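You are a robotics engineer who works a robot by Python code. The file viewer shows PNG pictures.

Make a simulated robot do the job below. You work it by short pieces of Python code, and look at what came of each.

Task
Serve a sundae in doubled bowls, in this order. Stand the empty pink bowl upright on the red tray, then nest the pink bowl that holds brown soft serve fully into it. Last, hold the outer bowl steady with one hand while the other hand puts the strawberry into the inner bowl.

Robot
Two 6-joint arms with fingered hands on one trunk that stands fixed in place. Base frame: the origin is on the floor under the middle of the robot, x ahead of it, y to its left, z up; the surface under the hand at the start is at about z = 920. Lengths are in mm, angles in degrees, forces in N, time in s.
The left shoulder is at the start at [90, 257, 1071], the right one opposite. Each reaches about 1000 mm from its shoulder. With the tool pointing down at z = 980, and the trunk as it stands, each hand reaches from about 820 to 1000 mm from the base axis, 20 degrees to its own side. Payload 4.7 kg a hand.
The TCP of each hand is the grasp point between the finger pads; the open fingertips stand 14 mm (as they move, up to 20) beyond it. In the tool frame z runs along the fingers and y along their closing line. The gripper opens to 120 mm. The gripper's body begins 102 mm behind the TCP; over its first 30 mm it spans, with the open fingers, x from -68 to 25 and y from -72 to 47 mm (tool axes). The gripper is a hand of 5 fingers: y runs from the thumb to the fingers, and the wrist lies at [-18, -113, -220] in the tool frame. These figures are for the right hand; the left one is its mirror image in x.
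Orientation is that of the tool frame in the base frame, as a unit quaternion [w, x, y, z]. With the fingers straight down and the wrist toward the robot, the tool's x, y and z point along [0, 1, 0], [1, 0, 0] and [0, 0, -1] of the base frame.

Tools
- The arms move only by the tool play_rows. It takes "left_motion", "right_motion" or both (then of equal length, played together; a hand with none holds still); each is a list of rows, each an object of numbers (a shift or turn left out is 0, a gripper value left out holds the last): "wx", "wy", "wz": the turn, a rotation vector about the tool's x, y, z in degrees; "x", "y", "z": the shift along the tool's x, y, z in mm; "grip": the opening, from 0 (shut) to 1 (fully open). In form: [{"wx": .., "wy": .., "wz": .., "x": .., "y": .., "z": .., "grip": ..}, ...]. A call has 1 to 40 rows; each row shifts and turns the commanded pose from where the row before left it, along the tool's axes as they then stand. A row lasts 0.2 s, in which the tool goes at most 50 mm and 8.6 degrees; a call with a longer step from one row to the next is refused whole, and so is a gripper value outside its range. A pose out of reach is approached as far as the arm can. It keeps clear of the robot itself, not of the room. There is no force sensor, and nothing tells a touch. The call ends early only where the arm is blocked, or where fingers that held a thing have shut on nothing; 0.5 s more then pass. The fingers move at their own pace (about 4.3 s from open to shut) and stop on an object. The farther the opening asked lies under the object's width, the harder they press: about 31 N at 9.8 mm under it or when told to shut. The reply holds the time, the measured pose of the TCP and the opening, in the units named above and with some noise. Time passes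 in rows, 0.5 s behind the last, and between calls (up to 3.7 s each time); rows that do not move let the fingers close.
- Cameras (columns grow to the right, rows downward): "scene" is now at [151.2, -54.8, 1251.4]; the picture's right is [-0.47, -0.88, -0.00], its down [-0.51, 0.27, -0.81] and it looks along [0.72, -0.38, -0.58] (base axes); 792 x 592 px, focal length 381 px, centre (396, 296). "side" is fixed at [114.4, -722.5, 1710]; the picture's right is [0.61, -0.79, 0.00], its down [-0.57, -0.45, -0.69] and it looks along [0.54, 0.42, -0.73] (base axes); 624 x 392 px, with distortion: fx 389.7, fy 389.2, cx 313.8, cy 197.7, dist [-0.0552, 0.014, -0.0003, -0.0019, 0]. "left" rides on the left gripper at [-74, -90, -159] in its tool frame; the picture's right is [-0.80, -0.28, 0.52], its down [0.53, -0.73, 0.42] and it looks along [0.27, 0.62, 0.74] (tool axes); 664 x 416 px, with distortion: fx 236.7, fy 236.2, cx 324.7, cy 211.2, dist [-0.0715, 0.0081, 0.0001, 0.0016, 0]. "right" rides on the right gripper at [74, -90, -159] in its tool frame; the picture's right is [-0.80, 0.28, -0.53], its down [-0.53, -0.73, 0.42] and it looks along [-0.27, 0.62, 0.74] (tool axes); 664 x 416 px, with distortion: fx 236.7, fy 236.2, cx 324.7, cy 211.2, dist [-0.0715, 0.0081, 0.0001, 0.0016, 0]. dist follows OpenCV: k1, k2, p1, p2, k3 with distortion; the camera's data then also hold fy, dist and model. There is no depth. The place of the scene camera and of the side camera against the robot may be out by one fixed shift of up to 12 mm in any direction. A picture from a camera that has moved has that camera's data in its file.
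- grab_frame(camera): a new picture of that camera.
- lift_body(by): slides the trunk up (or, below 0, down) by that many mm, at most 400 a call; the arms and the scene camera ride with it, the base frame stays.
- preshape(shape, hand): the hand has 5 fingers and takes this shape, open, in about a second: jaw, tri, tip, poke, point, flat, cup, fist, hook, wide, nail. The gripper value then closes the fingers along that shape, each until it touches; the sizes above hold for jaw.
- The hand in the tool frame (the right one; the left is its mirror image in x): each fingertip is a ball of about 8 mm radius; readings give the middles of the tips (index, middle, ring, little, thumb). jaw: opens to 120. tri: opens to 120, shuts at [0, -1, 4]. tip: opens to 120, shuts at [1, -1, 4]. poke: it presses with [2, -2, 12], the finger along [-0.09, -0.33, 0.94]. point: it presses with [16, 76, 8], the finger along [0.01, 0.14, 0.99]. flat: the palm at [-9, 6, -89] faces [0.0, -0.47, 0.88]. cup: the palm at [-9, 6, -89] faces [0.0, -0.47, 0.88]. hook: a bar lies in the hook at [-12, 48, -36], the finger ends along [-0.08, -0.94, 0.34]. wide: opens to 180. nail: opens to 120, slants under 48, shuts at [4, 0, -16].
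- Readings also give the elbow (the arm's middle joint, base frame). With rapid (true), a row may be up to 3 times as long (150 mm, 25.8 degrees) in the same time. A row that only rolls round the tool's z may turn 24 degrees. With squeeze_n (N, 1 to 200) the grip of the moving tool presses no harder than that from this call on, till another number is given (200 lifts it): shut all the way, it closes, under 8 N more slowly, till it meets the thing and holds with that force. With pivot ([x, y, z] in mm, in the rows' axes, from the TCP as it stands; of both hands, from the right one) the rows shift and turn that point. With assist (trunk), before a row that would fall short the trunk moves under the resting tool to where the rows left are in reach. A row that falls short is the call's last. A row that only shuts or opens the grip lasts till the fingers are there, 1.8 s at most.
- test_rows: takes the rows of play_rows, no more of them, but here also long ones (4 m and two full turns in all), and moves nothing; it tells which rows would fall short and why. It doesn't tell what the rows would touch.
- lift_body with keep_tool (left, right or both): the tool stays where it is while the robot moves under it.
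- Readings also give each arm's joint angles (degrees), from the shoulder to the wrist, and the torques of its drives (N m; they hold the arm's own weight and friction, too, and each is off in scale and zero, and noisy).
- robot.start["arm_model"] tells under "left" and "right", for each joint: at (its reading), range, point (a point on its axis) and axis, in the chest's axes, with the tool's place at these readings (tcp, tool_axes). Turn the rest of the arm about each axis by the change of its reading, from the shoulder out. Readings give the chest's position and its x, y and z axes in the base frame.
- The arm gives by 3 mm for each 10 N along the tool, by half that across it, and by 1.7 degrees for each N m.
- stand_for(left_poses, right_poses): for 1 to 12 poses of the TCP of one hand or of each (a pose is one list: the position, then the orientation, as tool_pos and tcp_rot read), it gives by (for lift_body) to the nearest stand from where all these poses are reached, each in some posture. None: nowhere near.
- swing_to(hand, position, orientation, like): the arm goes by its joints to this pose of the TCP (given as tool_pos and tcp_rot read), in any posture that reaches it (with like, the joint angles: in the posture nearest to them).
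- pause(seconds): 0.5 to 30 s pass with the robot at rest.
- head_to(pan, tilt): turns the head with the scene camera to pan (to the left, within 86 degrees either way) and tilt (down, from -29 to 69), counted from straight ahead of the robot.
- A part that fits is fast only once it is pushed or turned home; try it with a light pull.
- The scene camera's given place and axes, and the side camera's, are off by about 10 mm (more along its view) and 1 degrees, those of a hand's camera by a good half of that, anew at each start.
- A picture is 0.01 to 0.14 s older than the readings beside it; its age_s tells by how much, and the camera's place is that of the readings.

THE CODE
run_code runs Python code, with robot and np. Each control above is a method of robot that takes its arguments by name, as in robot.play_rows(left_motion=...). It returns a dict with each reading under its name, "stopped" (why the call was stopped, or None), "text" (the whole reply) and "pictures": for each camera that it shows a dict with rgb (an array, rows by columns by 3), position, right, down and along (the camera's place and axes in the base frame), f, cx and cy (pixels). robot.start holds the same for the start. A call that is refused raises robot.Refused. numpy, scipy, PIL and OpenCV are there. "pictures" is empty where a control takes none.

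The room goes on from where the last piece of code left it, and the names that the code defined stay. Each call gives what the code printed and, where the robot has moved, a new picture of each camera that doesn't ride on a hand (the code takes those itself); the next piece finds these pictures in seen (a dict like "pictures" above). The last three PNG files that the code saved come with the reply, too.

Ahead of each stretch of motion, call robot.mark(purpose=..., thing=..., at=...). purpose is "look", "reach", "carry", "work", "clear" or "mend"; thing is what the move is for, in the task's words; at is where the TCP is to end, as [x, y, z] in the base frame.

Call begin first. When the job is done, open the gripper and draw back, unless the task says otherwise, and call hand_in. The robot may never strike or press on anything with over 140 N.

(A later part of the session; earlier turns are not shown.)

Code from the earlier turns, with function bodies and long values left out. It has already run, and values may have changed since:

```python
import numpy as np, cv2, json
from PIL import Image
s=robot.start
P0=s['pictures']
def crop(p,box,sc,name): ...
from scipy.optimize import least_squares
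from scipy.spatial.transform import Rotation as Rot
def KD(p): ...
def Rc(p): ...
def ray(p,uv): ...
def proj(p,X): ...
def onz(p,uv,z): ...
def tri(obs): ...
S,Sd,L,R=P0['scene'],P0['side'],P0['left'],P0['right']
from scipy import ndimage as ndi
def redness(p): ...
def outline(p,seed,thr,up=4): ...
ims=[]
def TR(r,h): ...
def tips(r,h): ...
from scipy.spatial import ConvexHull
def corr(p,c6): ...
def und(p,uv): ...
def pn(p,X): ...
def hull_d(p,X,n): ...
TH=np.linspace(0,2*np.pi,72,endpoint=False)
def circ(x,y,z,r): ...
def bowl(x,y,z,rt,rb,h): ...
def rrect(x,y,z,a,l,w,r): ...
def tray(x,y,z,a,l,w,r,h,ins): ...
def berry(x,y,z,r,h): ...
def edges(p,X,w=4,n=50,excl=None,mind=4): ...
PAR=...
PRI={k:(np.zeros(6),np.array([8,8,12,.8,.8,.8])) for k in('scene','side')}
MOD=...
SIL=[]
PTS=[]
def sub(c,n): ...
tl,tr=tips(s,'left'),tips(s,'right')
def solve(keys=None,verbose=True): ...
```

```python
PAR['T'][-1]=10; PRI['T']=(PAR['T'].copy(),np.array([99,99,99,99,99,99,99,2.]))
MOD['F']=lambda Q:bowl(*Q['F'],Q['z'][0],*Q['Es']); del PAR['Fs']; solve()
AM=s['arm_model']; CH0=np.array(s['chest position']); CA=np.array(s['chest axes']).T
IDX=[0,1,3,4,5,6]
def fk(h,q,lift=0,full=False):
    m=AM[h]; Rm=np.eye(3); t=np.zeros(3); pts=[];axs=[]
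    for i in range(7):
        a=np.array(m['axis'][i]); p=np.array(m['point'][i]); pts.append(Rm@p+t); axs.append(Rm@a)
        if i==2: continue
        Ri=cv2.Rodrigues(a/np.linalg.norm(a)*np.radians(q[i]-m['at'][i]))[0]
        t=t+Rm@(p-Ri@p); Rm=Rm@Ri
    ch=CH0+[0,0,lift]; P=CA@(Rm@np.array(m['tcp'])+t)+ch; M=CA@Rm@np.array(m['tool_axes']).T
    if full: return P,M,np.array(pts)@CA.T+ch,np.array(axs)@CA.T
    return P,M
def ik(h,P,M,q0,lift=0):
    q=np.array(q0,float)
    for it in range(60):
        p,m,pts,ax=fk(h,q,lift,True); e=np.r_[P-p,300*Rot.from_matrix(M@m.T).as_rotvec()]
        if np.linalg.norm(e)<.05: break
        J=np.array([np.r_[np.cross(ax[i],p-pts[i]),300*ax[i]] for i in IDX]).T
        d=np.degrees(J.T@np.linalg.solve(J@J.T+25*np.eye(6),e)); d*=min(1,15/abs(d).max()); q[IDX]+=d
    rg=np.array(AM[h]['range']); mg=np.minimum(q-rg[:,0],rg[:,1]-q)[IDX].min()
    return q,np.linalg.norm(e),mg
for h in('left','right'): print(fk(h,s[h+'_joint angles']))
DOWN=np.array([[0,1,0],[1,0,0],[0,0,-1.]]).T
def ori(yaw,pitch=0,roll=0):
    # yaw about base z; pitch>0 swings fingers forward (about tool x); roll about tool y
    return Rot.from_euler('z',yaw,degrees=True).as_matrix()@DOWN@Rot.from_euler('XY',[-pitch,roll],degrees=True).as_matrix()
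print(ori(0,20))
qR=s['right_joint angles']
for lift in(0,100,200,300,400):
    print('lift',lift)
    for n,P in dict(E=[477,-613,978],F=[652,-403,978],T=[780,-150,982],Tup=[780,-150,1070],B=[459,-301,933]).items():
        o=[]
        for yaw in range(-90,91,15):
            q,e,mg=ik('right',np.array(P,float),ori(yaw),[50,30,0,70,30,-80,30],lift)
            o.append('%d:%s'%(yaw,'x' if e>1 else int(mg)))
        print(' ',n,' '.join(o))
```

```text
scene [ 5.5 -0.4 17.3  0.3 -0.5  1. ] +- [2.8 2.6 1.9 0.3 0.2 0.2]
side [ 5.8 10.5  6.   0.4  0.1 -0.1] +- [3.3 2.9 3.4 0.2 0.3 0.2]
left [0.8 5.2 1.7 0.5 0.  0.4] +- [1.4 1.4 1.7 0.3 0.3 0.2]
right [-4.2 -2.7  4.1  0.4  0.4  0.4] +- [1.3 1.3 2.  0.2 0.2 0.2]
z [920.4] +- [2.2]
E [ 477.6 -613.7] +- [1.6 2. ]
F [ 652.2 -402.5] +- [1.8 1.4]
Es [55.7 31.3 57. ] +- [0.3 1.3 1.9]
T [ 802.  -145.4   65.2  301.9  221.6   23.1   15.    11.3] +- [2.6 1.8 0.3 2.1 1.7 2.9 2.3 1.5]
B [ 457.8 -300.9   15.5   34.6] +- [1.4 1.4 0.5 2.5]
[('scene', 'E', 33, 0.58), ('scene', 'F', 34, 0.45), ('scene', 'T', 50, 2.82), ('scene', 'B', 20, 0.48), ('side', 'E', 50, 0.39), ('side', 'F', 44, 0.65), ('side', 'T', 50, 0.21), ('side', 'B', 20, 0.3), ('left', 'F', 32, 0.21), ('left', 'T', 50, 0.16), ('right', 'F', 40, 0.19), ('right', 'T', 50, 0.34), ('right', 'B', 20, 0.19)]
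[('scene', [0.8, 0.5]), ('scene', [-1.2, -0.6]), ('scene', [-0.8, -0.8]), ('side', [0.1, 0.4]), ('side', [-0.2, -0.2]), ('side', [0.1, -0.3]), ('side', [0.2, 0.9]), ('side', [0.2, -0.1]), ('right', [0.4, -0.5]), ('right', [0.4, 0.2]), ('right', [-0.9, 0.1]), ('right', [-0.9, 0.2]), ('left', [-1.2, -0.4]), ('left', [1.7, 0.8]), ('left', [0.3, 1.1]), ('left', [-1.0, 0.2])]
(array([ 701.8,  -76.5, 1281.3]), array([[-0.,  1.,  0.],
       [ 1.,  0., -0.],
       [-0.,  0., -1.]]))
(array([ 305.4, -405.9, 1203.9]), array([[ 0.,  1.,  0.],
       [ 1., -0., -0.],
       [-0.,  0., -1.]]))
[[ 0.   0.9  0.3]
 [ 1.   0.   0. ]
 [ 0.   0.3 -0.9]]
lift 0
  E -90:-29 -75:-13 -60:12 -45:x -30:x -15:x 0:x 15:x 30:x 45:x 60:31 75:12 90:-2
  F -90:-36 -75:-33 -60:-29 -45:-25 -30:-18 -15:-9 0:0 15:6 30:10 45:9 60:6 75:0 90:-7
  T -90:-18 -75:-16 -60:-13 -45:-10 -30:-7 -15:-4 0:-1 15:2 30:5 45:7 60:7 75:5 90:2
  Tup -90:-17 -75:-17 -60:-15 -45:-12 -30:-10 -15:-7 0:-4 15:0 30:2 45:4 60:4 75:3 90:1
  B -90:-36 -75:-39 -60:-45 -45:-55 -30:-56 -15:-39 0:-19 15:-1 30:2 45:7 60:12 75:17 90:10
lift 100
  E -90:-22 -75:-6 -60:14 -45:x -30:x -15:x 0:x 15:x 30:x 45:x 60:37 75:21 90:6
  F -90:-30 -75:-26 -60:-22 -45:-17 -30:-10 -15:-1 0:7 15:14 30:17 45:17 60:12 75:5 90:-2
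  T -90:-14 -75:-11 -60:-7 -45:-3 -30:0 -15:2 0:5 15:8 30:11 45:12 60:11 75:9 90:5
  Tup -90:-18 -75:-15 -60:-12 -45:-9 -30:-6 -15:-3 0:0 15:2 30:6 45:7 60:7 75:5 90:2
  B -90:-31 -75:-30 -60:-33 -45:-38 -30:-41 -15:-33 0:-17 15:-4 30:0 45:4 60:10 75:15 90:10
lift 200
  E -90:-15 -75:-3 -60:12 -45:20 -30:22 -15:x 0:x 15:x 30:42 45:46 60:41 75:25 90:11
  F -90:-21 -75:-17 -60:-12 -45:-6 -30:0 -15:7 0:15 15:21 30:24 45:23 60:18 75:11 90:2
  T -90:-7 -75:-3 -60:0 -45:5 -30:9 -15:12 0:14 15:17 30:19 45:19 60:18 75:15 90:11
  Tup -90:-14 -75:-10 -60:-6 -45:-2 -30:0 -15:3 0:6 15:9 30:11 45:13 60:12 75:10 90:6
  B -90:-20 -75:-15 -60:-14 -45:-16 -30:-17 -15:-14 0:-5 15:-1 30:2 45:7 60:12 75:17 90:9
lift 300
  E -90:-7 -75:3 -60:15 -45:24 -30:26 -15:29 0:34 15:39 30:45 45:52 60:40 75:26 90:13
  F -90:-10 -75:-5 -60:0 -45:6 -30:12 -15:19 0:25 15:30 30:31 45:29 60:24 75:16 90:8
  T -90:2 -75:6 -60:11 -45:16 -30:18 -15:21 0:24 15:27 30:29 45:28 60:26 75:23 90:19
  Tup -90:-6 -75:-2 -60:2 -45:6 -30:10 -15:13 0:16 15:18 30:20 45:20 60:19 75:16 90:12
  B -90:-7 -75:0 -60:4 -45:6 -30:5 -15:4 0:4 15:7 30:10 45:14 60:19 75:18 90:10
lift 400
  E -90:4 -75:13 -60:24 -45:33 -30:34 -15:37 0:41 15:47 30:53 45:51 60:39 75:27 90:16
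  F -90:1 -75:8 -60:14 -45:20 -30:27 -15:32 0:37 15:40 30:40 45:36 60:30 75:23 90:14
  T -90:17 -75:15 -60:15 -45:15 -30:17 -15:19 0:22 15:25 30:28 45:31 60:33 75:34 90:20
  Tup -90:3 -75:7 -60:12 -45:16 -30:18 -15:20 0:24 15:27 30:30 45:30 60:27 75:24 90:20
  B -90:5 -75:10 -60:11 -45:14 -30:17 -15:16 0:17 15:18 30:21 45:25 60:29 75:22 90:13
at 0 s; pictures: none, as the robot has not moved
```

```python
from scipy.spatial.transform import Slerp
def allik(h,P,M,lift,n=60):
    rg=np.array(AM[h]['range']); out=[]; rs=np.random.RandomState(0)
    for i in range(n):
        q,e,mg=ik(h,np.array(P,float),M,rs.uniform(rg[:,0],rg[:,1]),lift)
        q=(q+180)%360-180; mg=np.minimum(q-rg[:,0],rg[:,1]-q)[IDX].min()
        if e<.5 and mg>-3 and not any(abs(q-o[0]).max()<2 for o in out): out.append((q,round(mg)))
    return out
def line(h,q,lift,P1,M1,n=12,lift1=None,show=True):
    P0_,M0=fk(h,q,lift); sl=Slerp([0,1],Rot.from_matrix([M0,M1])); lift1=lift if lift1 is None else lift1; w=99;em=0;dq=0
    for t in np.linspace(0,1,n+1)[1:]:
        q2,e,mg=ik(h,P0_+(np.array(P1)-P0_)*t,sl(t).as_matrix(),q,lift+(lift1-lift)*t); dq=max(dq,abs(q2-q).max()); q=q2; w=min(w,mg); em=max(em,e)
    if show: print('   ',np.array(P1),q,'margin',round(w),'err',round(em,1),'dq',round(dq),'elbow',fk(h,q,lift1,True)[2][3])
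    return q
for lift in(0,250,330,400):
    print('lift',lift)
    for n,P in dict(E=[477,-613,978],F=[652,-403,978],T=[785,-135,982],B=[459,-301,933]).items(): print(' ',n,allik('right',P,ori(25),lift,25))
    if lift==0: continue
    q=np.array(qR)
    for P,y in[([477,-613,1060],25),([477,-613,975],25),([477,-613,1070],25),([785,-135,1070],25),([785,-135,980],25),([652,-403,1040],25),([652,-403,975],25),([459,-301,1020],40),([459,-301,935],40),([785,-135,1060],45)]:
        q=line('right',q,lift,P,ori(y))
t,M=TR(s,'right'); p=corr(S,PAR['scene'])
for uv in[(643,68.7),(670.5,22.5)]:
    o,d=ray(p,uv); o=M.T@(o-t); d=M.T@d; print(o+d*(16-o[0])/d[0])
```

```text
lift 0
  E []
  F [(array([  51.2,   54.3,    0. ,  101.4, -111.1,  105.6, -172.4]), 0), (array([  51.2,   54.3,    0. ,  101.4,   68.9, -105.5,    7.6]), 9)]
  T [(array([  70.6,   15.3,    0. ,   80.5,   28.8, -109.7,    2.2]), 5)]
  B [(array([  42.5,   60.4,    0. ,  143.1,   81.8, -106.6,   44.9]), 1), (array([  42.5,   60.4,    0. ,  143.1,  -98.2,  106.6, -135.1]), 1)]
lift 250
  E [(array([-13.6,  87.5,   0. , 102.6,  99.4, -42.8, -23.6]), 41), (array([-13.5,  87.5,   0. , 102.6, -80.6,  42.8, 156.4]), 16), (array([ -59.3,  132.4,    0. ,   99.8, -126.4,  -22.7, -131.4]), 7), (array([-59.3, 132.4,   0. ,  99.8,  53.6,  22.7,  48.5]), 7)]
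  F [(array([ 26.8,  42.3,   0. , 102.8,  53.1, -87.5,  -4.7]), 28)]
  T [(array([ 47.9,   6.8,   0. ,  82. ,  18.4, -90.7,  -7.4]), 24), (array([  47.9,    6.8,    0. ,   82. , -161.6,   90.7,  172.6]), -1)]
  B [(array([  6.8,  32.5,   0. , 139.1,  41.8, -98.5,   8.7]), 5), (array([   6.8,   32.5,    0. ,  139.1, -138.2,   98.5, -171.3]), 1)]
    [ 477 -613 1060] [-26.6 111.1   0.  103.3 127.8 -26.5 -34.4] margin 12 err 113.6 dq 30 elbow [ 101.8 -669.4 1430.3]
    [ 477 -613  975] [ -60.2  133.     0.    99.7  235.7  -23.3 -133.2] margin -72 err 0.0 dq 15 elbow [ 227.8 -611.5 1477. ]
    [ 477 -613 1070] [-29.9 115.5   0.  102.  138.1 -24.2 -42.1] margin -66 err 22.4 dq 21 elbow [ 117.6 -658.3 1454.5]
    [ 785 -135 1070] [-57.3 204.    0.   74.3 258.2 -28.4 -78.4] margin -110 err 0.0 dq 43 elbow [ 425.3 -155.7 1478.8]
    [ 785 -135  980] [-66.3 206.5   0.   71.4 271.6 -25.9 -91.1] margin -108 err 0.0 dq 1 elbow [ 448.1 -155.1 1417.1]
    [ 652 -403 1040] [ -56.8  170.9    0.    98.4  268.5  -27.7 -127.7] margin -117 err 0.0 dq 6 elbow [ 389.1 -390.6 1531.2]
    [ 652 -403  975] [ -65.4  174.6    0.    95.9  280.6  -32.1 -137.9] margin -117 err 0.0 dq 1 elbow [ 421.6 -379.5 1480.6]
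    [ 459 -301 1020] [ -49.7  169.6    0.   135.4  302.9  -37.  -184.4] margin -139 err 0.0 dq 4 elbow [ 362.6 -387.9 1567.2]
    [ 459 -301  935] [ -65.3  178.9    0.   130.3  307.   -51.1 -186.4] margin -143 err 0.0 dq 1 elbow [ 431.4 -349.1 1477.1]
    [ 785 -135 1060] [-62.6 201.1   0.   66.1 253.2 -41.6 -91.2] margin -141 err 0.0 dq 9 elbow [ 443.  -185.7 1454.2]
lift 330
  E [(array([ -9.7,  73.3,   0. ,  98.4,  88. , -48.9, -26.4]), 46), (array([ -9.7,  73.3,   0. ,  98.4, -92. ,  48.9, 153.6]), 18)]
  F [(array([  21.9,   37.1,    0. ,   98.1, -131.7,   80.9,  168.7]), 3), (array([ 21.9,  37.1,   0. ,  98.1,  48.3, -80.9, -11.3]), 34)]
  T [(array([ 42.9,   4.8,   0. ,  76.9,  16.4, -81.4, -11. ]), 28), (array([  42.9,    4.8,    0. ,   76.9, -163.6,   81.4,  169. ]), 0)]
  B [(array([ -0.9,  24.5,   0. , 131.6,  34.1, -89.5,  -4.3]), 12)]
    [ 477 -613 1060] [ -58.7  132.     0.   100.   232.1  -22.3 -130.2] margin -68 err 114.7 dq 101 elbow [ 220.6 -614.3 1558.5]
    [ 477 -613  975] [ -80.3  146.4    0.    93.6  264.9  -39.2 -153.9] margin -101 err 0.0 dq 5 elbow [ 319.2 -573.3 1499.7]
    [ 477 -613 1070] [ -55.5  129.9    0.   100.5  223.6  -20.3 -122.7] margin -99 err 0.0 dq 7 elbow [ 205.5 -620.3 1560.6]
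    [ 785 -135 1070] [-65.2 206.3   0.   72.  270.3 -26.1 -89.9] margin -126 err 0.0 dq 21 elbow [ 445.9 -154.8 1504.5]
    [ 785 -135  980] [-75.6 208.4   0.   65.3 279.5 -24.  -98.7] margin -116 err 0.0 dq 1 elbow [ 461.9 -161.  1432.6]
    [ 652 -403 1040] [ -67.4  175.5    0.    95.1  282.8  -33.2 -139.4] margin -128 err 0.0 dq 7 elbow [ 428.1 -376.9 1547.8]
    [ 652 -403  975] [ -76.2  179.4    0.    90.3  290.   -37.2 -143.7] margin -126 err 0.0 dq 1 elbow [ 450.7 -366.7 1488.6]
    [ 459 -301 1020] [ -64.4  178.4    0.   130.7  306.8  -50.4 -186.4] margin -143 err 0.0 dq 4 elbow [ 428.3 -351.2 1562.8]
    [ 459 -301  935] [ -77.9  186.5    0.   122.6  310.6  -59.4 -185.4] margin -147 err 0.0 dq 1 elbow [ 465.  -320.6 1465.5]
    [ 785 -135 1060] [-70.5 203.3   0.   63.1 260.  -38.9 -97.9] margin -146 err 0.0 dq 10 elbow [ 459.8 -186.2 1478.4]
lift 400
  E [(array([ -7.7,  63.3,   0. ,  92.6,  82.2, -51. , -32.6]), 51), (array([ -7.7,  63.3,   0. ,  92.6, -97.8,  51. , 147.3]), 25)]
  F [(array([ 18.9,  32.7,   0. ,  91.9,  45.2, -74.3, -17.7]), 41), (array([  18.9,   32.7,    0. ,   91.9, -134.8,   74.3,  162.3]), 10)]
  T [(array([ 39.9,   3.4,   0. ,  70.1,  15.7, -72. , -14. ]), 26), (array([  39.9,    3.4,    0. ,   70.1, -164.3,   72. ,  165.9]), 0)]
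  B [(array([ -5.3,  19.1,   0. , 123.2,  30.5, -80.2, -13.7]), 21), (array([  -5.3,   19.1,    0. ,  123.2, -149.5,   80.2,  166.3]), 6)]
    [ 477 -613 1060] [-10.1  75.2   0.   99.2  89.3 -48.3 -25.6] margin 7 err 119.7 dq 30 elbow [  58.  -679.7 1330.2]
    [ 477 -613  975] [ -7.6  62.9   0.   92.3  82.  -51.1 -33. ] margin 45 err 0.0 dq 1 elbow [  59.4 -647.  1245.5]
    [ 477 -613 1070] [-10.5  76.8   0.   99.9  90.5 -47.7 -25.1] margin 44 err 0.0 dq 1 elbow [  58.3 -682.7 1341.9]
    [ 785 -135 1070] [ 43.9   5.2   0.   78.3  16.8 -83.6 -10.2] margin 25 err 0.0 dq 10 elbow [ 398.1 -262.2 1155. ]
    [ 785 -135  980] [ 39.8   3.4   0.   69.8  15.7 -71.7 -14.1] margin 26 err 0.0 dq 1 elbow [ 374.4 -255.9 1131.8]
    [ 652 -403 1040] [ 21.5  36.6   0.   97.5  47.8 -80.2 -12. ] margin 28 err 0.0 dq 4 elbow [ 255.7 -508.5 1137.9]
    [ 652 -403  975] [ 18.8  32.5   0.   91.6  45.1 -74.  -18. ] margin 35 err 0.0 dq 1 elbow [ 240.1 -486.  1113.2]
    [ 459 -301 1020] [  2.   30.4   0.  129.4  47.9 -89.  -13.3] margin 15 err 0.0 dq 4 elbow [ 117.3 -482.4 1074.6]
    [ 459 -301  935] [ -3.1  23.3   0.  119.8  42.5 -81.1 -26.1] margin 15 err 0.0 dq 1 elbow [  77.7 -435.5 1048.1]
    [ 785 -135 1060] [ 46.2   8.6   0.   70.6  31.8 -83.  -30.3] margin 25 err 0.0 dq 7 elbow [ 413.  -282.9 1172.3]
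[ 16.   62.2 -15.1]
[ 16.   53.6 -44. ]
at 0 s; pictures: none, as the robot has not moved
```

```python
def side_ori(psi,tau):
    a,b=np.radians([psi,tau]); z=np.array([np.cos(a)*np.cos(b),np.sin(a)*np.cos(b),-np.sin(b)]); y=np.array([-np.sin(a),np.cos(a),0]); return np.c_[np.cross(y,z),y,z]
for lift in(300,360):
    for psi in(-110,-90,-70,-50):
        o=allik('left',[785,-135,965],side_ori(psi,35),lift,12)
        print(lift,psi,[(q,m) for q,m in o], fk('left',o[0][0],lift,True)[2][[3,5]].ravel() if o else '')
print('right')
q=line('right',np.array(qR),0,[490,-480,1130],ori(10))
q=line('right',q,0,[490,-480,1130],ori(10),lift1=360)
for P,y in[([477,-613,1030],20),([477,-613,975],20),([477,-613,1030],20),([520,-500,1060],20),([785,-135,1060],20),([785,-135,980],20),([652,-403,1040],20),([652,-403,975],20),([459,-301,1020],40),([459,-301,935],40),([785,-135,1060],45)]:
    q=line('right',q,360,P,ori(y))
print('left')
qL=np.array(s['left_joint angles'])
for W,psi,tau in[([760,120,1150],-85,45),([740,130,1120],-85,35),([740,130,1200],-85,55)]:
    q=line('left',qL,0,W,side_ori(psi,tau)); q=line('left',q,0,W,side_ori(psi,tau),lift1=360); q=line('left',q,360,[785,-130,965],side_ori(-85,35))
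```

```text
300 -110 [(array([ 54.7,  -4. ,   0. ,  38.4,  60.6, -55.2,  -2.1]), 19)] [ 431.4  177.  1110.   743.6   83.1 1076.8]
300 -90 [(array([  41.8,  -10.4,    0. ,   62.6, -147.7,   49.2, -153.4]), 13), (array([ 41.8, -10.4,   0. ,  62.6,  32.3, -49.2,  26.6]), 13)] [ 361.1  153.8 1039.4  671.5   55.7 1076.8]
300 -70 [(array([ 34.8, -18.9,   0. ,  72.2,   0.5, -44.4,  52. ]), 4)] [ 306.1  103.9 1017.9  613.1    5.5 1076.8]
300 -50 [] 
360 -110 [] 
360 -90 [(array([  41.5,  -10.1,    0. ,   52.6, -141.3,   41. , -162.1]), 10), (array([ 41.5, -10.1,   0. ,  52.6,  38.7, -41. ,  17.9]), 13)] [ 360.4  156.3 1097.9  671.5   55.7 1076.8]
360 -70 [(array([ 33.8, -17.9,   0. ,  63.5,   2.6, -34.9,  50.2]), 5)] [ 303.1  111.7 1072.2  613.1    5.5 1076.8]
360 -50 [(array([ 31.5, -25.7,   0. ,  63.1, 139.5,  34.5, -89.5]), -3), (array([ 31.5, -25.7,   0. ,  63.1, -40.5, -34.5,  90.5]), -3)] [ 272.3   62.6 1079.7  575.4  -61.9 1076.8]
right
    [ 490 -480 1130] [ 15.  129.2   0.  108.  125.7 -55.9  10.1] margin 10 err 12.2 dq 18 elbow [  65.5 -596.5 1314.4]
    [ 490 -480 1130] [ -0.1  78.6   0.  127.2  63.3 -63.9  29.7] margin 16 err 13.1 dq 20 elbow [ 102.  -685.  1316.6]
    [ 477 -613 1030] [-11.7  77.3   0.  101.9  85.5 -45.6 -16.4] margin 19 err 0.0 dq 5 elbow [  54.  -683.5 1305.8]
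    [ 477 -613  975] [ -9.8  68.5   0.   98.   80.2 -48.3 -20.8] margin 42 err 0.0 dq 1 elbow [  52.5 -664.2 1243.8]
    [ 477 -613 1030] [-11.7  77.3   0.  101.9  85.5 -45.6 -16.4] margin 42 err 0.0 dq 1 elbow [  54.  -683.5 1305.8]
    [ 520 -500 1060] [  1.8  65.7   0.  114.6  66.2 -64.5   3.6] margin 29 err 0.0 dq 2 elbow [ 112.1 -655.4 1227.1]
    [ 785 -135 1060] [ 45.4   4.9   0.   81.4  13.4 -87.5  -4.5] margin 20 err 0.0 dq 8 elbow [ 405.1 -257.4 1122.7]
    [ 785 -135  980] [ 40.9   3.1   0.   75.2  11.8 -77.3  -7.4] margin 26 err 0.0 dq 1 elbow [ 379.7 -251.7 1096.8]
    [ 652 -403 1040] [ 23.3  38.4   0.  102.   46.2 -84.2  -3.3] margin 28 err 0.0 dq 4 elbow [ 265.6 -518.1 1111.8]
    [ 652 -403  975] [ 19.8  34.2   0.   97.1  42.7 -78.   -8.7] margin 31 err 0.0 dq 1 elbow [ 246.  -495.8 1083. ]
    [ 459 -301 1020] [  5.3  34.5   0.  133.   51.6 -91.9  -6.8] margin 11 err 0.0 dq 3 elbow [ 141.8 -507.1 1054.3]
    [ 459 -301  935] [ -1.1  26.4   0.  124.6  44.6 -85.1 -20.3] margin 12 err 0.0 dq 1 elbow [  94.  -456.4 1018.4]
    [ 785 -135 1060] [ 48.4   9.6   0.   73.5  32.7 -87.3 -27.6] margin 20 err 0.0 dq 7 elbow [ 424.2 -286.3 1146.3]
left
    [ 760  120 1150] [  74.6   27.6    0.    88.    52.  -100.5   60.9] margin -5 err 0.0 dq 9 elbow [ 504.6  359.5 1002.6]
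    [ 760  120 1150] [ 38.5  14.3   0.   95.3  39.1 -78.7  41.8] margin 16 err 0.0 dq 3 elbow [ 374.4  337.7 1100. ]
    [ 785 -130  965] [ 38.8 -11.5   0.   57.1  30.7 -39.7  25.4] margin 11 err 0.0 dq 6 elbow [ 343.3  149.9 1085.8]
    [ 740  130 1120] [ 65.2  30.6   0.   97.1  58.5 -91.5  68.4] margin -6 err 0.0 dq 11 elbow [480.5 400.8 944.9]
    [ 740  130 1120] [ 31.2  16.    0.   95.7  48.4 -68.5  41.1] margin 25 err 0.0 dq 3 elbow [ 330.3  360.3 1069.1]
    [ 785 -130  965] [ 38.8 -11.5   0.   57.1  30.7 -39.7  25.4] margin 11 err 0.0 dq 6 elbow [ 343.3  149.9 1085.8]
    [ 740  130 1200] [  83.6   27.8    0.    83.7   48.4 -111.4   56.2] margin -7 err 0.0 dq 7 elbow [ 512.5  340.5 1069.4]
    [ 740  130 1200] [ 43.9  14.9   0.  101.8  33.2 -93.6  43.5] margin 4 err 0.0 dq 4 elbow [ 404.2  333.4 1129.9]
    [ 785 -130  965] [ 38.8 -11.5   0.   57.1  30.7 -39.7  25.4] margin 11 err 0.0 dq 7 elbow [ 343.3  149.9 1085.8]
at 0 s; pictures: none, as the robot has not moved
```

```python
CMD={h:TR(s,h) for h in('left','right')}; LAST=s
def path(h,wps,v=40,w=7,n=None,blend=35,grip=None,ramp=2.5):
    P=[CMD[h][0]]+[np.array(a,float) for a,_ in wps]; Ms=Rot.from_matrix([CMD[h][1]]+[m for _,m in wps])
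    seg=[max(np.linalg.norm(P[i+1]-P[i]),np.degrees((Ms[i+1]*Ms[i].inv()).magnitude())*v/w,1e-3) for i in range(len(wps))]
    d=np.r_[0,np.cumsum(seg)]; N=2001; u=np.linspace(0,d[-1],N); P=np.array(P)
    X=np.c_[[np.interp(u,d,P[:,k]) for k in range(3)]].T
    RV=(Slerp(d,Ms)(u)*Ms[0].inv()).as_rotvec(); Y=np.c_[X,RV]
    if len(wps)>1 and blend>0:
        k=int(min(blend,seg[0],seg[-1])/d[-1]*(N-1))
        if k>1:
            Z=np.vstack([2*Y[0]-Y[k:0:-1],Y,2*Y[-1]-Y[-2:-k-2:-1]]); Y=ndi.uniform_filter1d(Z,2*k+1,axis=0)[k:-k]
    n=n or int(np.ceil(d[-1]/v+ramp)); rp=min(ramp,n/2)
    tt=np.linspace(0,n,n*20+1); vel=np.minimum(1,np.minimum(tt,n-tt)/rp); sc=np.r_[0,np.cumsum((vel[1:]+vel[:-1]))]; sc=(sc/sc[-1]*d[-1])[20::20]
    Yi=np.c_[[np.interp(sc,u,Y[:,k]) for k in range(6)]].T
    return [(y[:3],(Rot.from_rotvec(y[3:])*Ms[0]).as_matrix(),grip) for y in Yi]
def rows(h,poses):
    p,M=CMD[h]; out=[]
    for p1,M1,g in poses:
        d=M.T@(p1-p); w=np.degrees(Rot.from_matrix(M.T@M1).as_rotvec())
        r=dict(x=d[0],y=d[1],z=d[2],wx=w[0],wy=w[1],wz=w[2]); r={k:round(float(v),3) for k,v in r.items()}
        if g is not None: r['grip']=float(g)
        out.append(r); p,M=p1,M1
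    return out
def rep(r,hs=('left','right')):
    global LAST; LAST=r
    print('t',r.get('clock'),'stopped',r['stopped'],'chest',r.get('chest position'))
    for h in hs:
        t,M=TR(r,h); print(h,t,'off',t-CMD[h][0],'rot',np.degrees(Rot.from_matrix(M@CMD[h][1].T).as_rotvec()),'w',r[h+'_width'],'\n  q',r[h+'_joint angles'],'tq',r[h+'_joint torques'],'\n  tips',r[h+'_fingertips'])
def play(left=None,right=None,test=False,**kw):
    a={h+'_motion':rows(h,p) for h,p in(('left',left),('right',right)) if p}
    if test: print(robot.test_rows(**a)['text']); return
    r=robot.play_rows(**a,**kw)
    for h,p in(('left',left),('right',right)):
        if p: CMD[h]=p[-1][:2]
    rep(r,[h for h,p in(('left',left),('right',right)) if p])
    if r['stopped']: print(r['text'])
    return r
for W in([490,-440,1130],[510,-440,1130],[500,-420,1130],[480,-430,1100]):
    q=line('right',np.array(qR),0,W,ori(0)); q=line('right',q,0,W,ori(0),lift1=360); q=line('right',q,360,[477,-610,1040],ori(0))
play(right=path('right',[([500,-430,1120],ori(0))]),test=True)
```

```text
[ 490 -440 1130] [ 11.4 139.5   0.  113.9 125.2 -48.   25.4] margin 7 err 0.0 dq 5 elbow [  60.7 -543.1 1368.2]
    [ 490 -440 1130] [-48.4 152.1   0.  131.2 -14.7 -29.9 157.8] margin -5 err 0.0 dq 23 elbow [ 299.8 -501.5 1665.8]
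    [ 477 -610 1040] [-68.3 140.3   0.  107.1 -57.6 -25.3 186.1] margin -14 err 0.0 dq 5 elbow [ 277.7 -587.5 1573.9]
    [ 510 -440 1130] [  6.3 143.5   0.  111.  130.6 -43.6  20.7] margin 3 err 0.0 dq 5 elbow [  76.9 -519.7 1386.7]
    [ 510 -440 1130] [-49.5 155.4   0.  128.  -18.4 -28.4 164.6] margin -8 err 0.0 dq 24 elbow [ 316.  -482.1 1666.9]
    [ 477 -610 1040] [-68.3 140.3   0.  107.1 -57.6 -25.3 186.1] margin -14 err 0.0 dq 5 elbow [ 277.7 -587.5 1573.9]
    [ 500 -420 1130] [  7.7 145.3   0.  113.9 130.8 -42.5  23.3] margin 2 err 0.0 dq 5 elbow [  69.8 -508.7 1394.5]
    [ 500 -420 1130] [-49.3 158.2   0.  131.3 -17.3 -32.  165.8] margin -11 err 0.0 dq 23 elbow [ 325.6 -464.5 1671.1]
    [ 477 -610 1040] [-68.3 140.3   0.  107.1 -57.6 -25.3 186.1] margin -14 err 0.0 dq 5 elbow [ 277.7 -587.5 1573.9]
    [ 480 -430 1100] [ 12.7 136.4   0.  119.8 117.7 -47.2  33.1] margin 11 err 0.0 dq 5 elbow [  60.6 -560.2 1352.9]
    [ 480 -430 1100] [-55.  157.1   0.  132.2 -20.8 -37.6 166.1] margin -10 err 0.0 dq 22 elbow [ 337.9 -478.7 1645.2]
    [ 477 -610 1040] [-68.3 140.3   0.  107.1 -57.6 -25.3 186.1] margin -14 err 0.0 dq 5 elbow [ 277.7 -587.5 1573.9]
every row is in reach
right fingertips at the last pose, as now bent (base frame): [[566.0, -422.0, 1117.0], [566.0, -442.0, 1116.0], [567.0, -462.0, 1121.0], [565.0, -480.0, 1143.0], [429.0, -429.0, 1118.0]]
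at 0 s; pictures: scene, side
```

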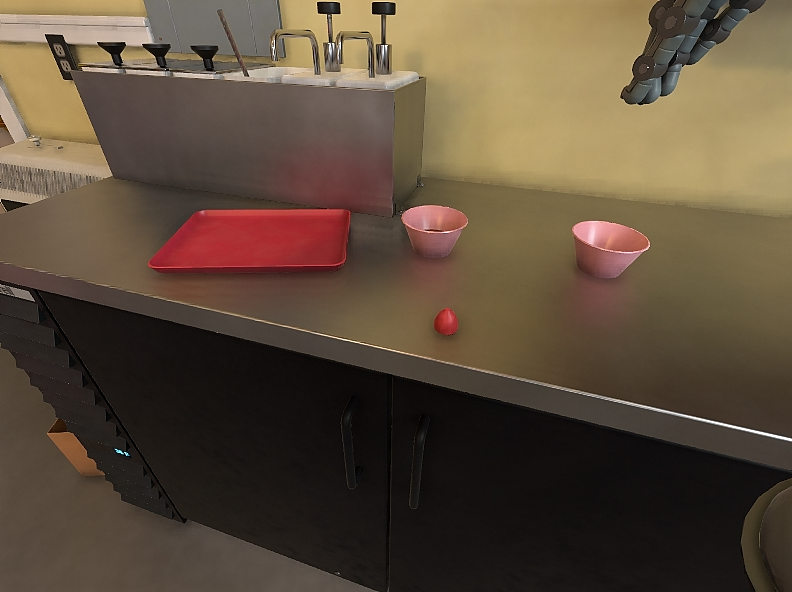

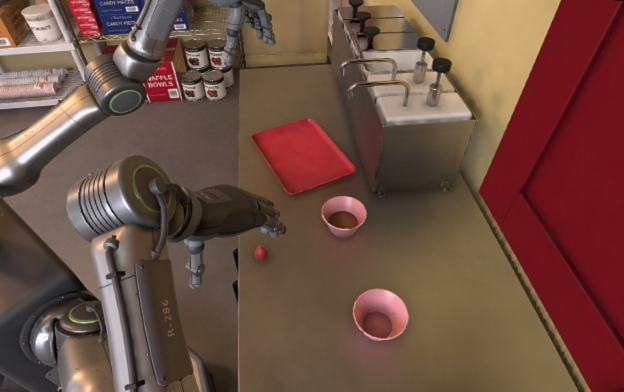

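```python
for W,yw in(([460,-450,1100],0),([480,-460,1100],0),([480,-470,1090],-10),([470,-490,1090],-20)):
    sol=allik('right',W,ori(yw),0,25); print(W,yw,sol)
    g=[q for q,m in sol if q[1]<112 and q[5]<0]
    if not g: continue
    g=g[0]; print('  swing',[fk('right',np.array(qR)*(1-t)+g*t)[0].round().tolist() for t in(.25,.5,.75)])
    q=g
    for l in range(0,360,60): q=line('right',q,l,W,ori(yw),lift1=l+60,n=4)
    q=line('right',q,360,[477,-610,1040],ori(0))
print(robot.stand_for(right_poses=[[477,-613,975,0,.7071,.7071,0],[477,-613,1060,0,.7071,.7071,0],[785,-135,1060,0,.7071,.7071,0],[652,-403,975,0,.7071,.7071,0],[459,-301,935,0,.7071,.7071,0]])['text'])
```

```text
[460, -450, 1100] 0 [(array([  46.2,   97. ,    0. ,  122.5,  -82.9,   94.6, -135. ]), 20), (array([ 46.2,  96.9,   0. , 122.5,  97.1, -94.6,  45. ]), 20), (array([  24.1,  123. ,    0. ,  121.2,  -70.9,   63. , -142.6]), 23), (array([ 24.1, 123.1,   0. , 121.2, 109.1, -62.9,  37.4]), 23)]
  swing [[347.0, -419.0, 1186.0], [388.0, -431.0, 1162.0], [425.0, -441.0, 1133.0]]
    [ 460 -450 1100] [ 24.4 112.9   0.  127.9  97.1 -67.4  45.6] margin 16 err 10.6 dq 13 elbow [  90.9 -656.3 1278.7]
    [ 460 -450 1100] [ 16.4 110.6   0.  132.6  88.4 -62.8  50.5] margin 11 err 16.1 dq 4 elbow [ 100.  -663.4 1320.3]
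    [ 460 -450 1100] [ -1.7 119.    0.  135.6  77.8 -44.3  58.4] margin 8 err 15.2 dq 29 elbow [ 104.2 -640.3 1427.3]
    [ 460 -450 1100] [-15.5 121.8   0.  137.   57.3 -36.1  75. ] margin 7 err 0.0 dq 6 elbow [ 123.9 -632.8 1495.2]
    [ 460 -450 1100] [-37.  137.2   0.  136.   12.  -27.3 122.6] margin 7 err 0.0 dq 13 elbow [ 211.  -573.7 1599.1]
    [ 460 -450 1100] [-53.9 149.2   0.  133.3 -18.4 -35.9 156.6] margin -2 err 0.0 dq 11 elbow [ 301.8 -524.6 1639.8]
    [ 477 -610 1040] [-68.3 140.3   0.  107.1 -57.6 -25.3 186.1] margin -14 err 0.0 dq 5 elbow [ 277.7 -587.5 1573.9]
[480, -460, 1100] 0 [(array([  48.6,   91.4,    0. ,  119.3,  -86.7,   99.7, -137.2]), 15), (array([  16.8,  128.5,    0. ,  117.5,  -67. ,   55.3, -147.7]), 19), (array([ 48.6,  91.4,   0. , 119.3,  93.3, -99.7,  42.8]), 15), (array([ 16.8, 128.5,   0. , 117.5, 113. , -55.3,  32.3]), 19)]
  swing [[352.0, -423.0, 1188.0], [397.0, -438.0, 1165.0], [440.0, -450.0, 1136.0]]
    [ 480 -460 1100] [ 30.8 102.3   0.  124.8  93.2 -78.9  43.8] margin 19 err 0.0 dq 6 elbow [ 127.6 -676.3 1216.2]
    [ 480 -460 1100] [ 15.9 108.4   0.  129.1  87.9 -63.4  47.4] margin 15 err 4.3 dq 7 elbow [ 104.6 -668.8 1305.3]
    [ 480 -460 1100] [  7.9 105.    0.  132.3  78.  -59.9  51.8] margin 12 err 0.5 dq 5 elbow [ 107.2 -677.4 1336.6]
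    [ 480 -460 1100] [  7.3  90.9   0.  134.3  67.7 -69.3  50.8] margin 10 err 0.0 dq 4 elbow [ 120.  -691.9 1292.8]
    [ 480 -460 1100] [  4.3  79.    0.  134.4  58.6 -74.5  46.8] margin 9 err 0.0 dq 3 elbow [ 119.1 -684.8 1263.1]
    [ 480 -460 1100] [  1.   68.    0.  132.7  50.2 -77.   40.5] margin 10 err 0.0 dq 3 elbow [ 107.3 -662.2 1242. ]
    [ 477 -610 1040] [-14.2  79.1   0.  110.4  62.2 -45.8  22.4] margin 13 err 0.0 dq 4 elbow [  46.7 -686.2 1319.8]
[480, -470, 1090] -10 [(array([  48.3,   90.4,    0. ,  121.5,  -91.4,  104.4, -127.9]), 11), (array([  48.3,   90.4,    0. ,  121.5,   88.6, -104.4,   52.1]), 11), (array([  15.7,  129.4,    0. ,  119.7,  -73.6,   57. , -134.2]), 18), (array([ 15.7, 129.4,   0. , 119.7, 106.4, -57. ,  45.8]), 18)]
  swing [[352.0, -427.0, 1184.0], [398.0, -445.0, 1159.0], [441.0, -459.0, 1127.0]]
    [ 480 -470 1090] [ 32.5  98.9   0.  127.   87.1 -86.9  54.7] margin 15 err 0.0 dq 4 elbow [ 142.3 -679.3 1196.4]
    [ 480 -470 1090] [ 18.6 103.7   0.  131.1  81.4 -73.4  58.9] margin 13 err 0.0 dq 4 elbow [ 115.9 -677.5 1274.8]
    [ 480 -470 1090] [ 13.   96.5   0.  134.3  71.7 -74.9  61.1] margin 10 err 0.0 dq 2 elbow [ 124.4 -687.8 1279.1]
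    [ 480 -470 1090] [  9.2  85.9   0.  135.8  61.9 -79.6  59.6] margin 8 err 0.0 dq 3 elbow [ 130.3 -690.1 1257.5]
    [ 480 -470 1090] [  5.3  74.8   0.  135.6  52.4 -83.   54.9] margin 8 err 0.0 dq 3 elbow [ 125.3 -677.4 1233.6]
    [ 480 -470 1090] [  1.4  64.3   0.  133.5  43.5 -84.   48.1] margin 9 err 0.0 dq 3 elbow [ 110.  -650.9 1216.9]
    [ 477 -610 1040] [-14.2  79.1   0.  110.4  62.2 -45.8  22.4] margin 12 err 0.0 dq 4 elbow [  46.7 -686.2 1319.8]
[470, -490, 1090] -20 [(array([  46.4,   93.7,    0. ,  122.4,  -92.9,  106. , -120.3]), 9), (array([  46.4,   93.7,    0. ,  122.4,   87.1, -106. ,   59.7]), 9), (array([  19.1,  126.2,    0. ,  120.8,  -79.5,   66. , -123.1]), 21)]
  swing [[351.0, -430.0, 1184.0], [394.0, -453.0, 1158.0], [434.0, -472.0, 1127.0]]
    [ 470 -490 1090] [ 24.1 110.    0.  127.5  87.7 -78.7  63.8] margin 14 err 0.3 dq 10 elbow [  99.9 -663.7 1260.3]
    [ 470 -490 1090] [ 14.7 108.9   0.  132.   79.8 -72.7  69. ] margin 12 err 7.9 dq 7 elbow [ 103.6 -667.9 1307.9]
    [ 470 -490 1090] [  7.2 104.5   0.  135.1  69.8 -71.2  73.3] margin 9 err 0.4 dq 4 elbow [ 107.4 -678.7 1332. ]
    [ 470 -490 1090] [  6.7  89.2   0.  136.8  59.6 -81.6  70.2] margin 7 err 0.0 dq 5 elbow [ 120.2 -692.  1280. ]
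    [ 470 -490 1090] [  3.6  76.9   0.  136.6  49.6 -86.4  64.9] margin 7 err 0.0 dq 3 elbow [ 117.1 -681.6 1246.9]
    [ 470 -490 1090] [  0.   65.6   0.  134.6  40.  -87.7  57.7] margin 8 err 0.0 dq 3 elbow [ 102.4 -655.4 1225.2]
    [ 477 -610 1040] [-14.2  79.1   0.  110.4  62.2 -45.8  22.4] margin 11 err 0.0 dq 5 elbow [  46.7 -686.2 1319.8]
by: 300.0
at 0 s; pictures: scene, side
```

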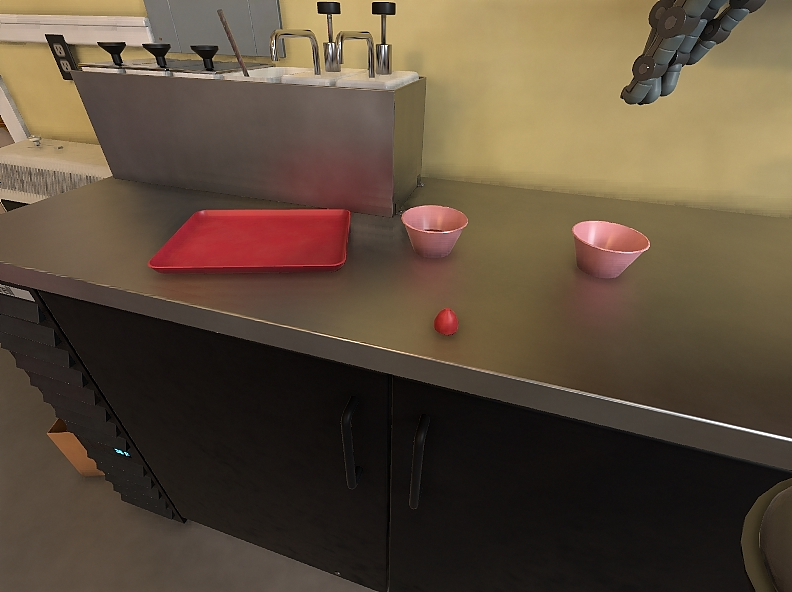

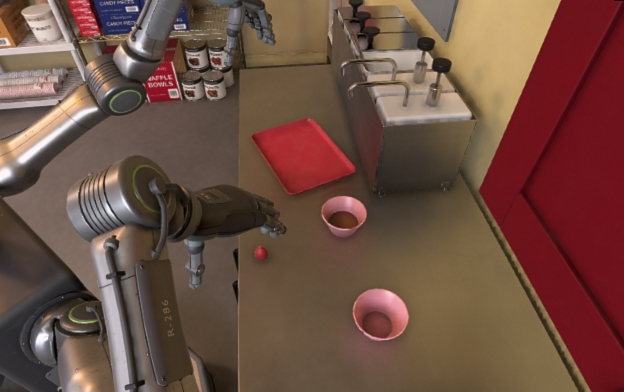

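```python
def quat(M):
    q=Rot.from_matrix(M).as_quat(); return [float(q[3]),float(q[0]),float(q[1]),float(q[2])]
W=[505,-455,1085]
g,e,mg=ik('right',np.array(W,float),ori(0),[48.6,88,0,119.3,93.3,-99.7,42.8],0); print(g,e,mg,fk('right',g,0,True)[2][3])
q=g
for l in range(0,360,60): q=line('right',q,l,W,ori(0),lift1=l+60,n=4)
assert mg>4 and q[1]<80
robot.mark(purpose='reach',thing='empty pink bowl',at=[477,-608,974])
r=robot.swing_to(hand='right',position=W,orientation=quat(ori(0)),like=[float(x) for x in g]); CMD['right']=(np.array(W,float),ori(0)); rep(r)
if not r['stopped'] and r['right_joint angles'][1]<100:
    R1=robot.grab_frame(camera='right'); S1=robot.grab_frame(camera='scene'); 
    r=robot.lift_body(by=360,keep_tool='both'); rep(r)
    crop(R1['pictures']['right'],(0,0,664,416),2,'a.png'); crop(S1['pictures']['scene'],(380,60,700,360),4,'b.png')
```

```text
[  50.7   83.7    0.   118.5   87.4 -105.2   42.7] 0.010256636644127437 9.840448244908544 [ 239.6 -662.5 1085.6]
    [ 505 -455 1085] [ 38.4  87.9   0.  123.8  85.4 -93.2  44.2] margin 13 err 0.0 dq 3 elbow [ 196.7 -676.8 1138.6]
    [ 505 -455 1085] [ 27.8  88.7   0.  127.8  80.2 -84.8  45.9] margin 16 err 0.0 dq 3 elbow [ 172.1 -683.5 1183.7]
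    [ 505 -455 1085] [ 20.   85.    0.  130.5  72.5 -81.6  46.7] margin 13 err 0.0 dq 2 elbow [ 163.2 -685.3 1205. ]
    [ 505 -455 1085] [ 14.1  77.9   0.  131.7  63.9 -81.7  45.2] margin 12 err 0.0 dq 2 elbow [ 157.7 -679.5 1205.8]
    [ 505 -455 1085] [  9.2  69.3   0.  131.3  55.3 -82.3  41. ] margin 12 err 0.0 dq 2 elbow [ 147.2 -663.2 1198.7]
    [ 505 -455 1085] [  4.9  60.4   0.  129.1  47.3 -81.7  35. ] margin 13 err 0.0 dq 2 elbow [ 130.4 -636.7 1194.4]
t 3.5 stopped None chest [4.1, -3.0, 1039.7]
left [ 704.9  -80.3 1276.9] off [-0.2 -0.1 -0.1] rot [-0.   0.2  0. ] w 119.5 
  q [117.2, 2.6, 0.0, 40.9, 11.6, -116.2, 30.3] tq [25.37, 15.08, 1.29, 4.46, -0.41, 1.22, -0.08] 
  tips [[-6.4, 68.2, 3.4], [13.0, 67.5, 4.9], [33.4, 68.9, -0.5], [52.0, 66.7, -22.1], [0.1, -68.9, 3.5]]
right [ 505.5 -455.4 1085.8] off [ 0.5 -0.4  0.8] rot [-0.1  0.1 -0.2] w 119.6 
  q [51.7, 83.9, 0.0, 119.0, 88.2, -105.9, 43.6] tq [16.09, 16.02, -0.18, -2.16, -0.82, 0.91, 0.05] 
  tips [[6.6, 67.7, 4.5], [-13.7, 68.5, 5.1], [-32.3, 68.9, 0.0], [-50.6, 66.7, -22.3], [0.1, -69.3, 3.3]]
t 4.0 stopped None chest [4.1, -3.0, 1039.7]
left [ 705.3  -80.3 1277. ] off [ 0.2 -0.1  0. ] rot [0.1 0.1 0. ] w 119.5 
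  q [117.3, 2.6, 0.0, 40.7, 11.6, -116.1, 30.3] tq [25.42, 15.19, 0.87, 4.96, -0.27, 1.34, -0.18] 
  tips [[-6.4, 68.2, 3.4], [13.0, 67.5, 4.9], [33.4, 68.9, -0.5], [52.0, 66.7, -22.1], [0.1, -68.9, 3.5]]
right [ 505.4 -455.5 1085.8] off [ 0.4 -0.5  0.8] rot [-0.1  0.1 -0.2] w 119.6 
  q [51.8, 83.9, 0.0, 119.0, 88.2, -105.9, 43.6] tq [16.08, 15.28, -0.35, -2.51, -0.93, 0.97, 0.0] 
  tips [[6.6, 67.7, 4.5], [-13.7, 68.5, 5.1], [-32.3, 68.9, 0.0], [-50.6, 66.7, -22.3], [0.1, -69.3, 3.3]]
at 4 s; pictures: scene, side, a.png, b.png
```

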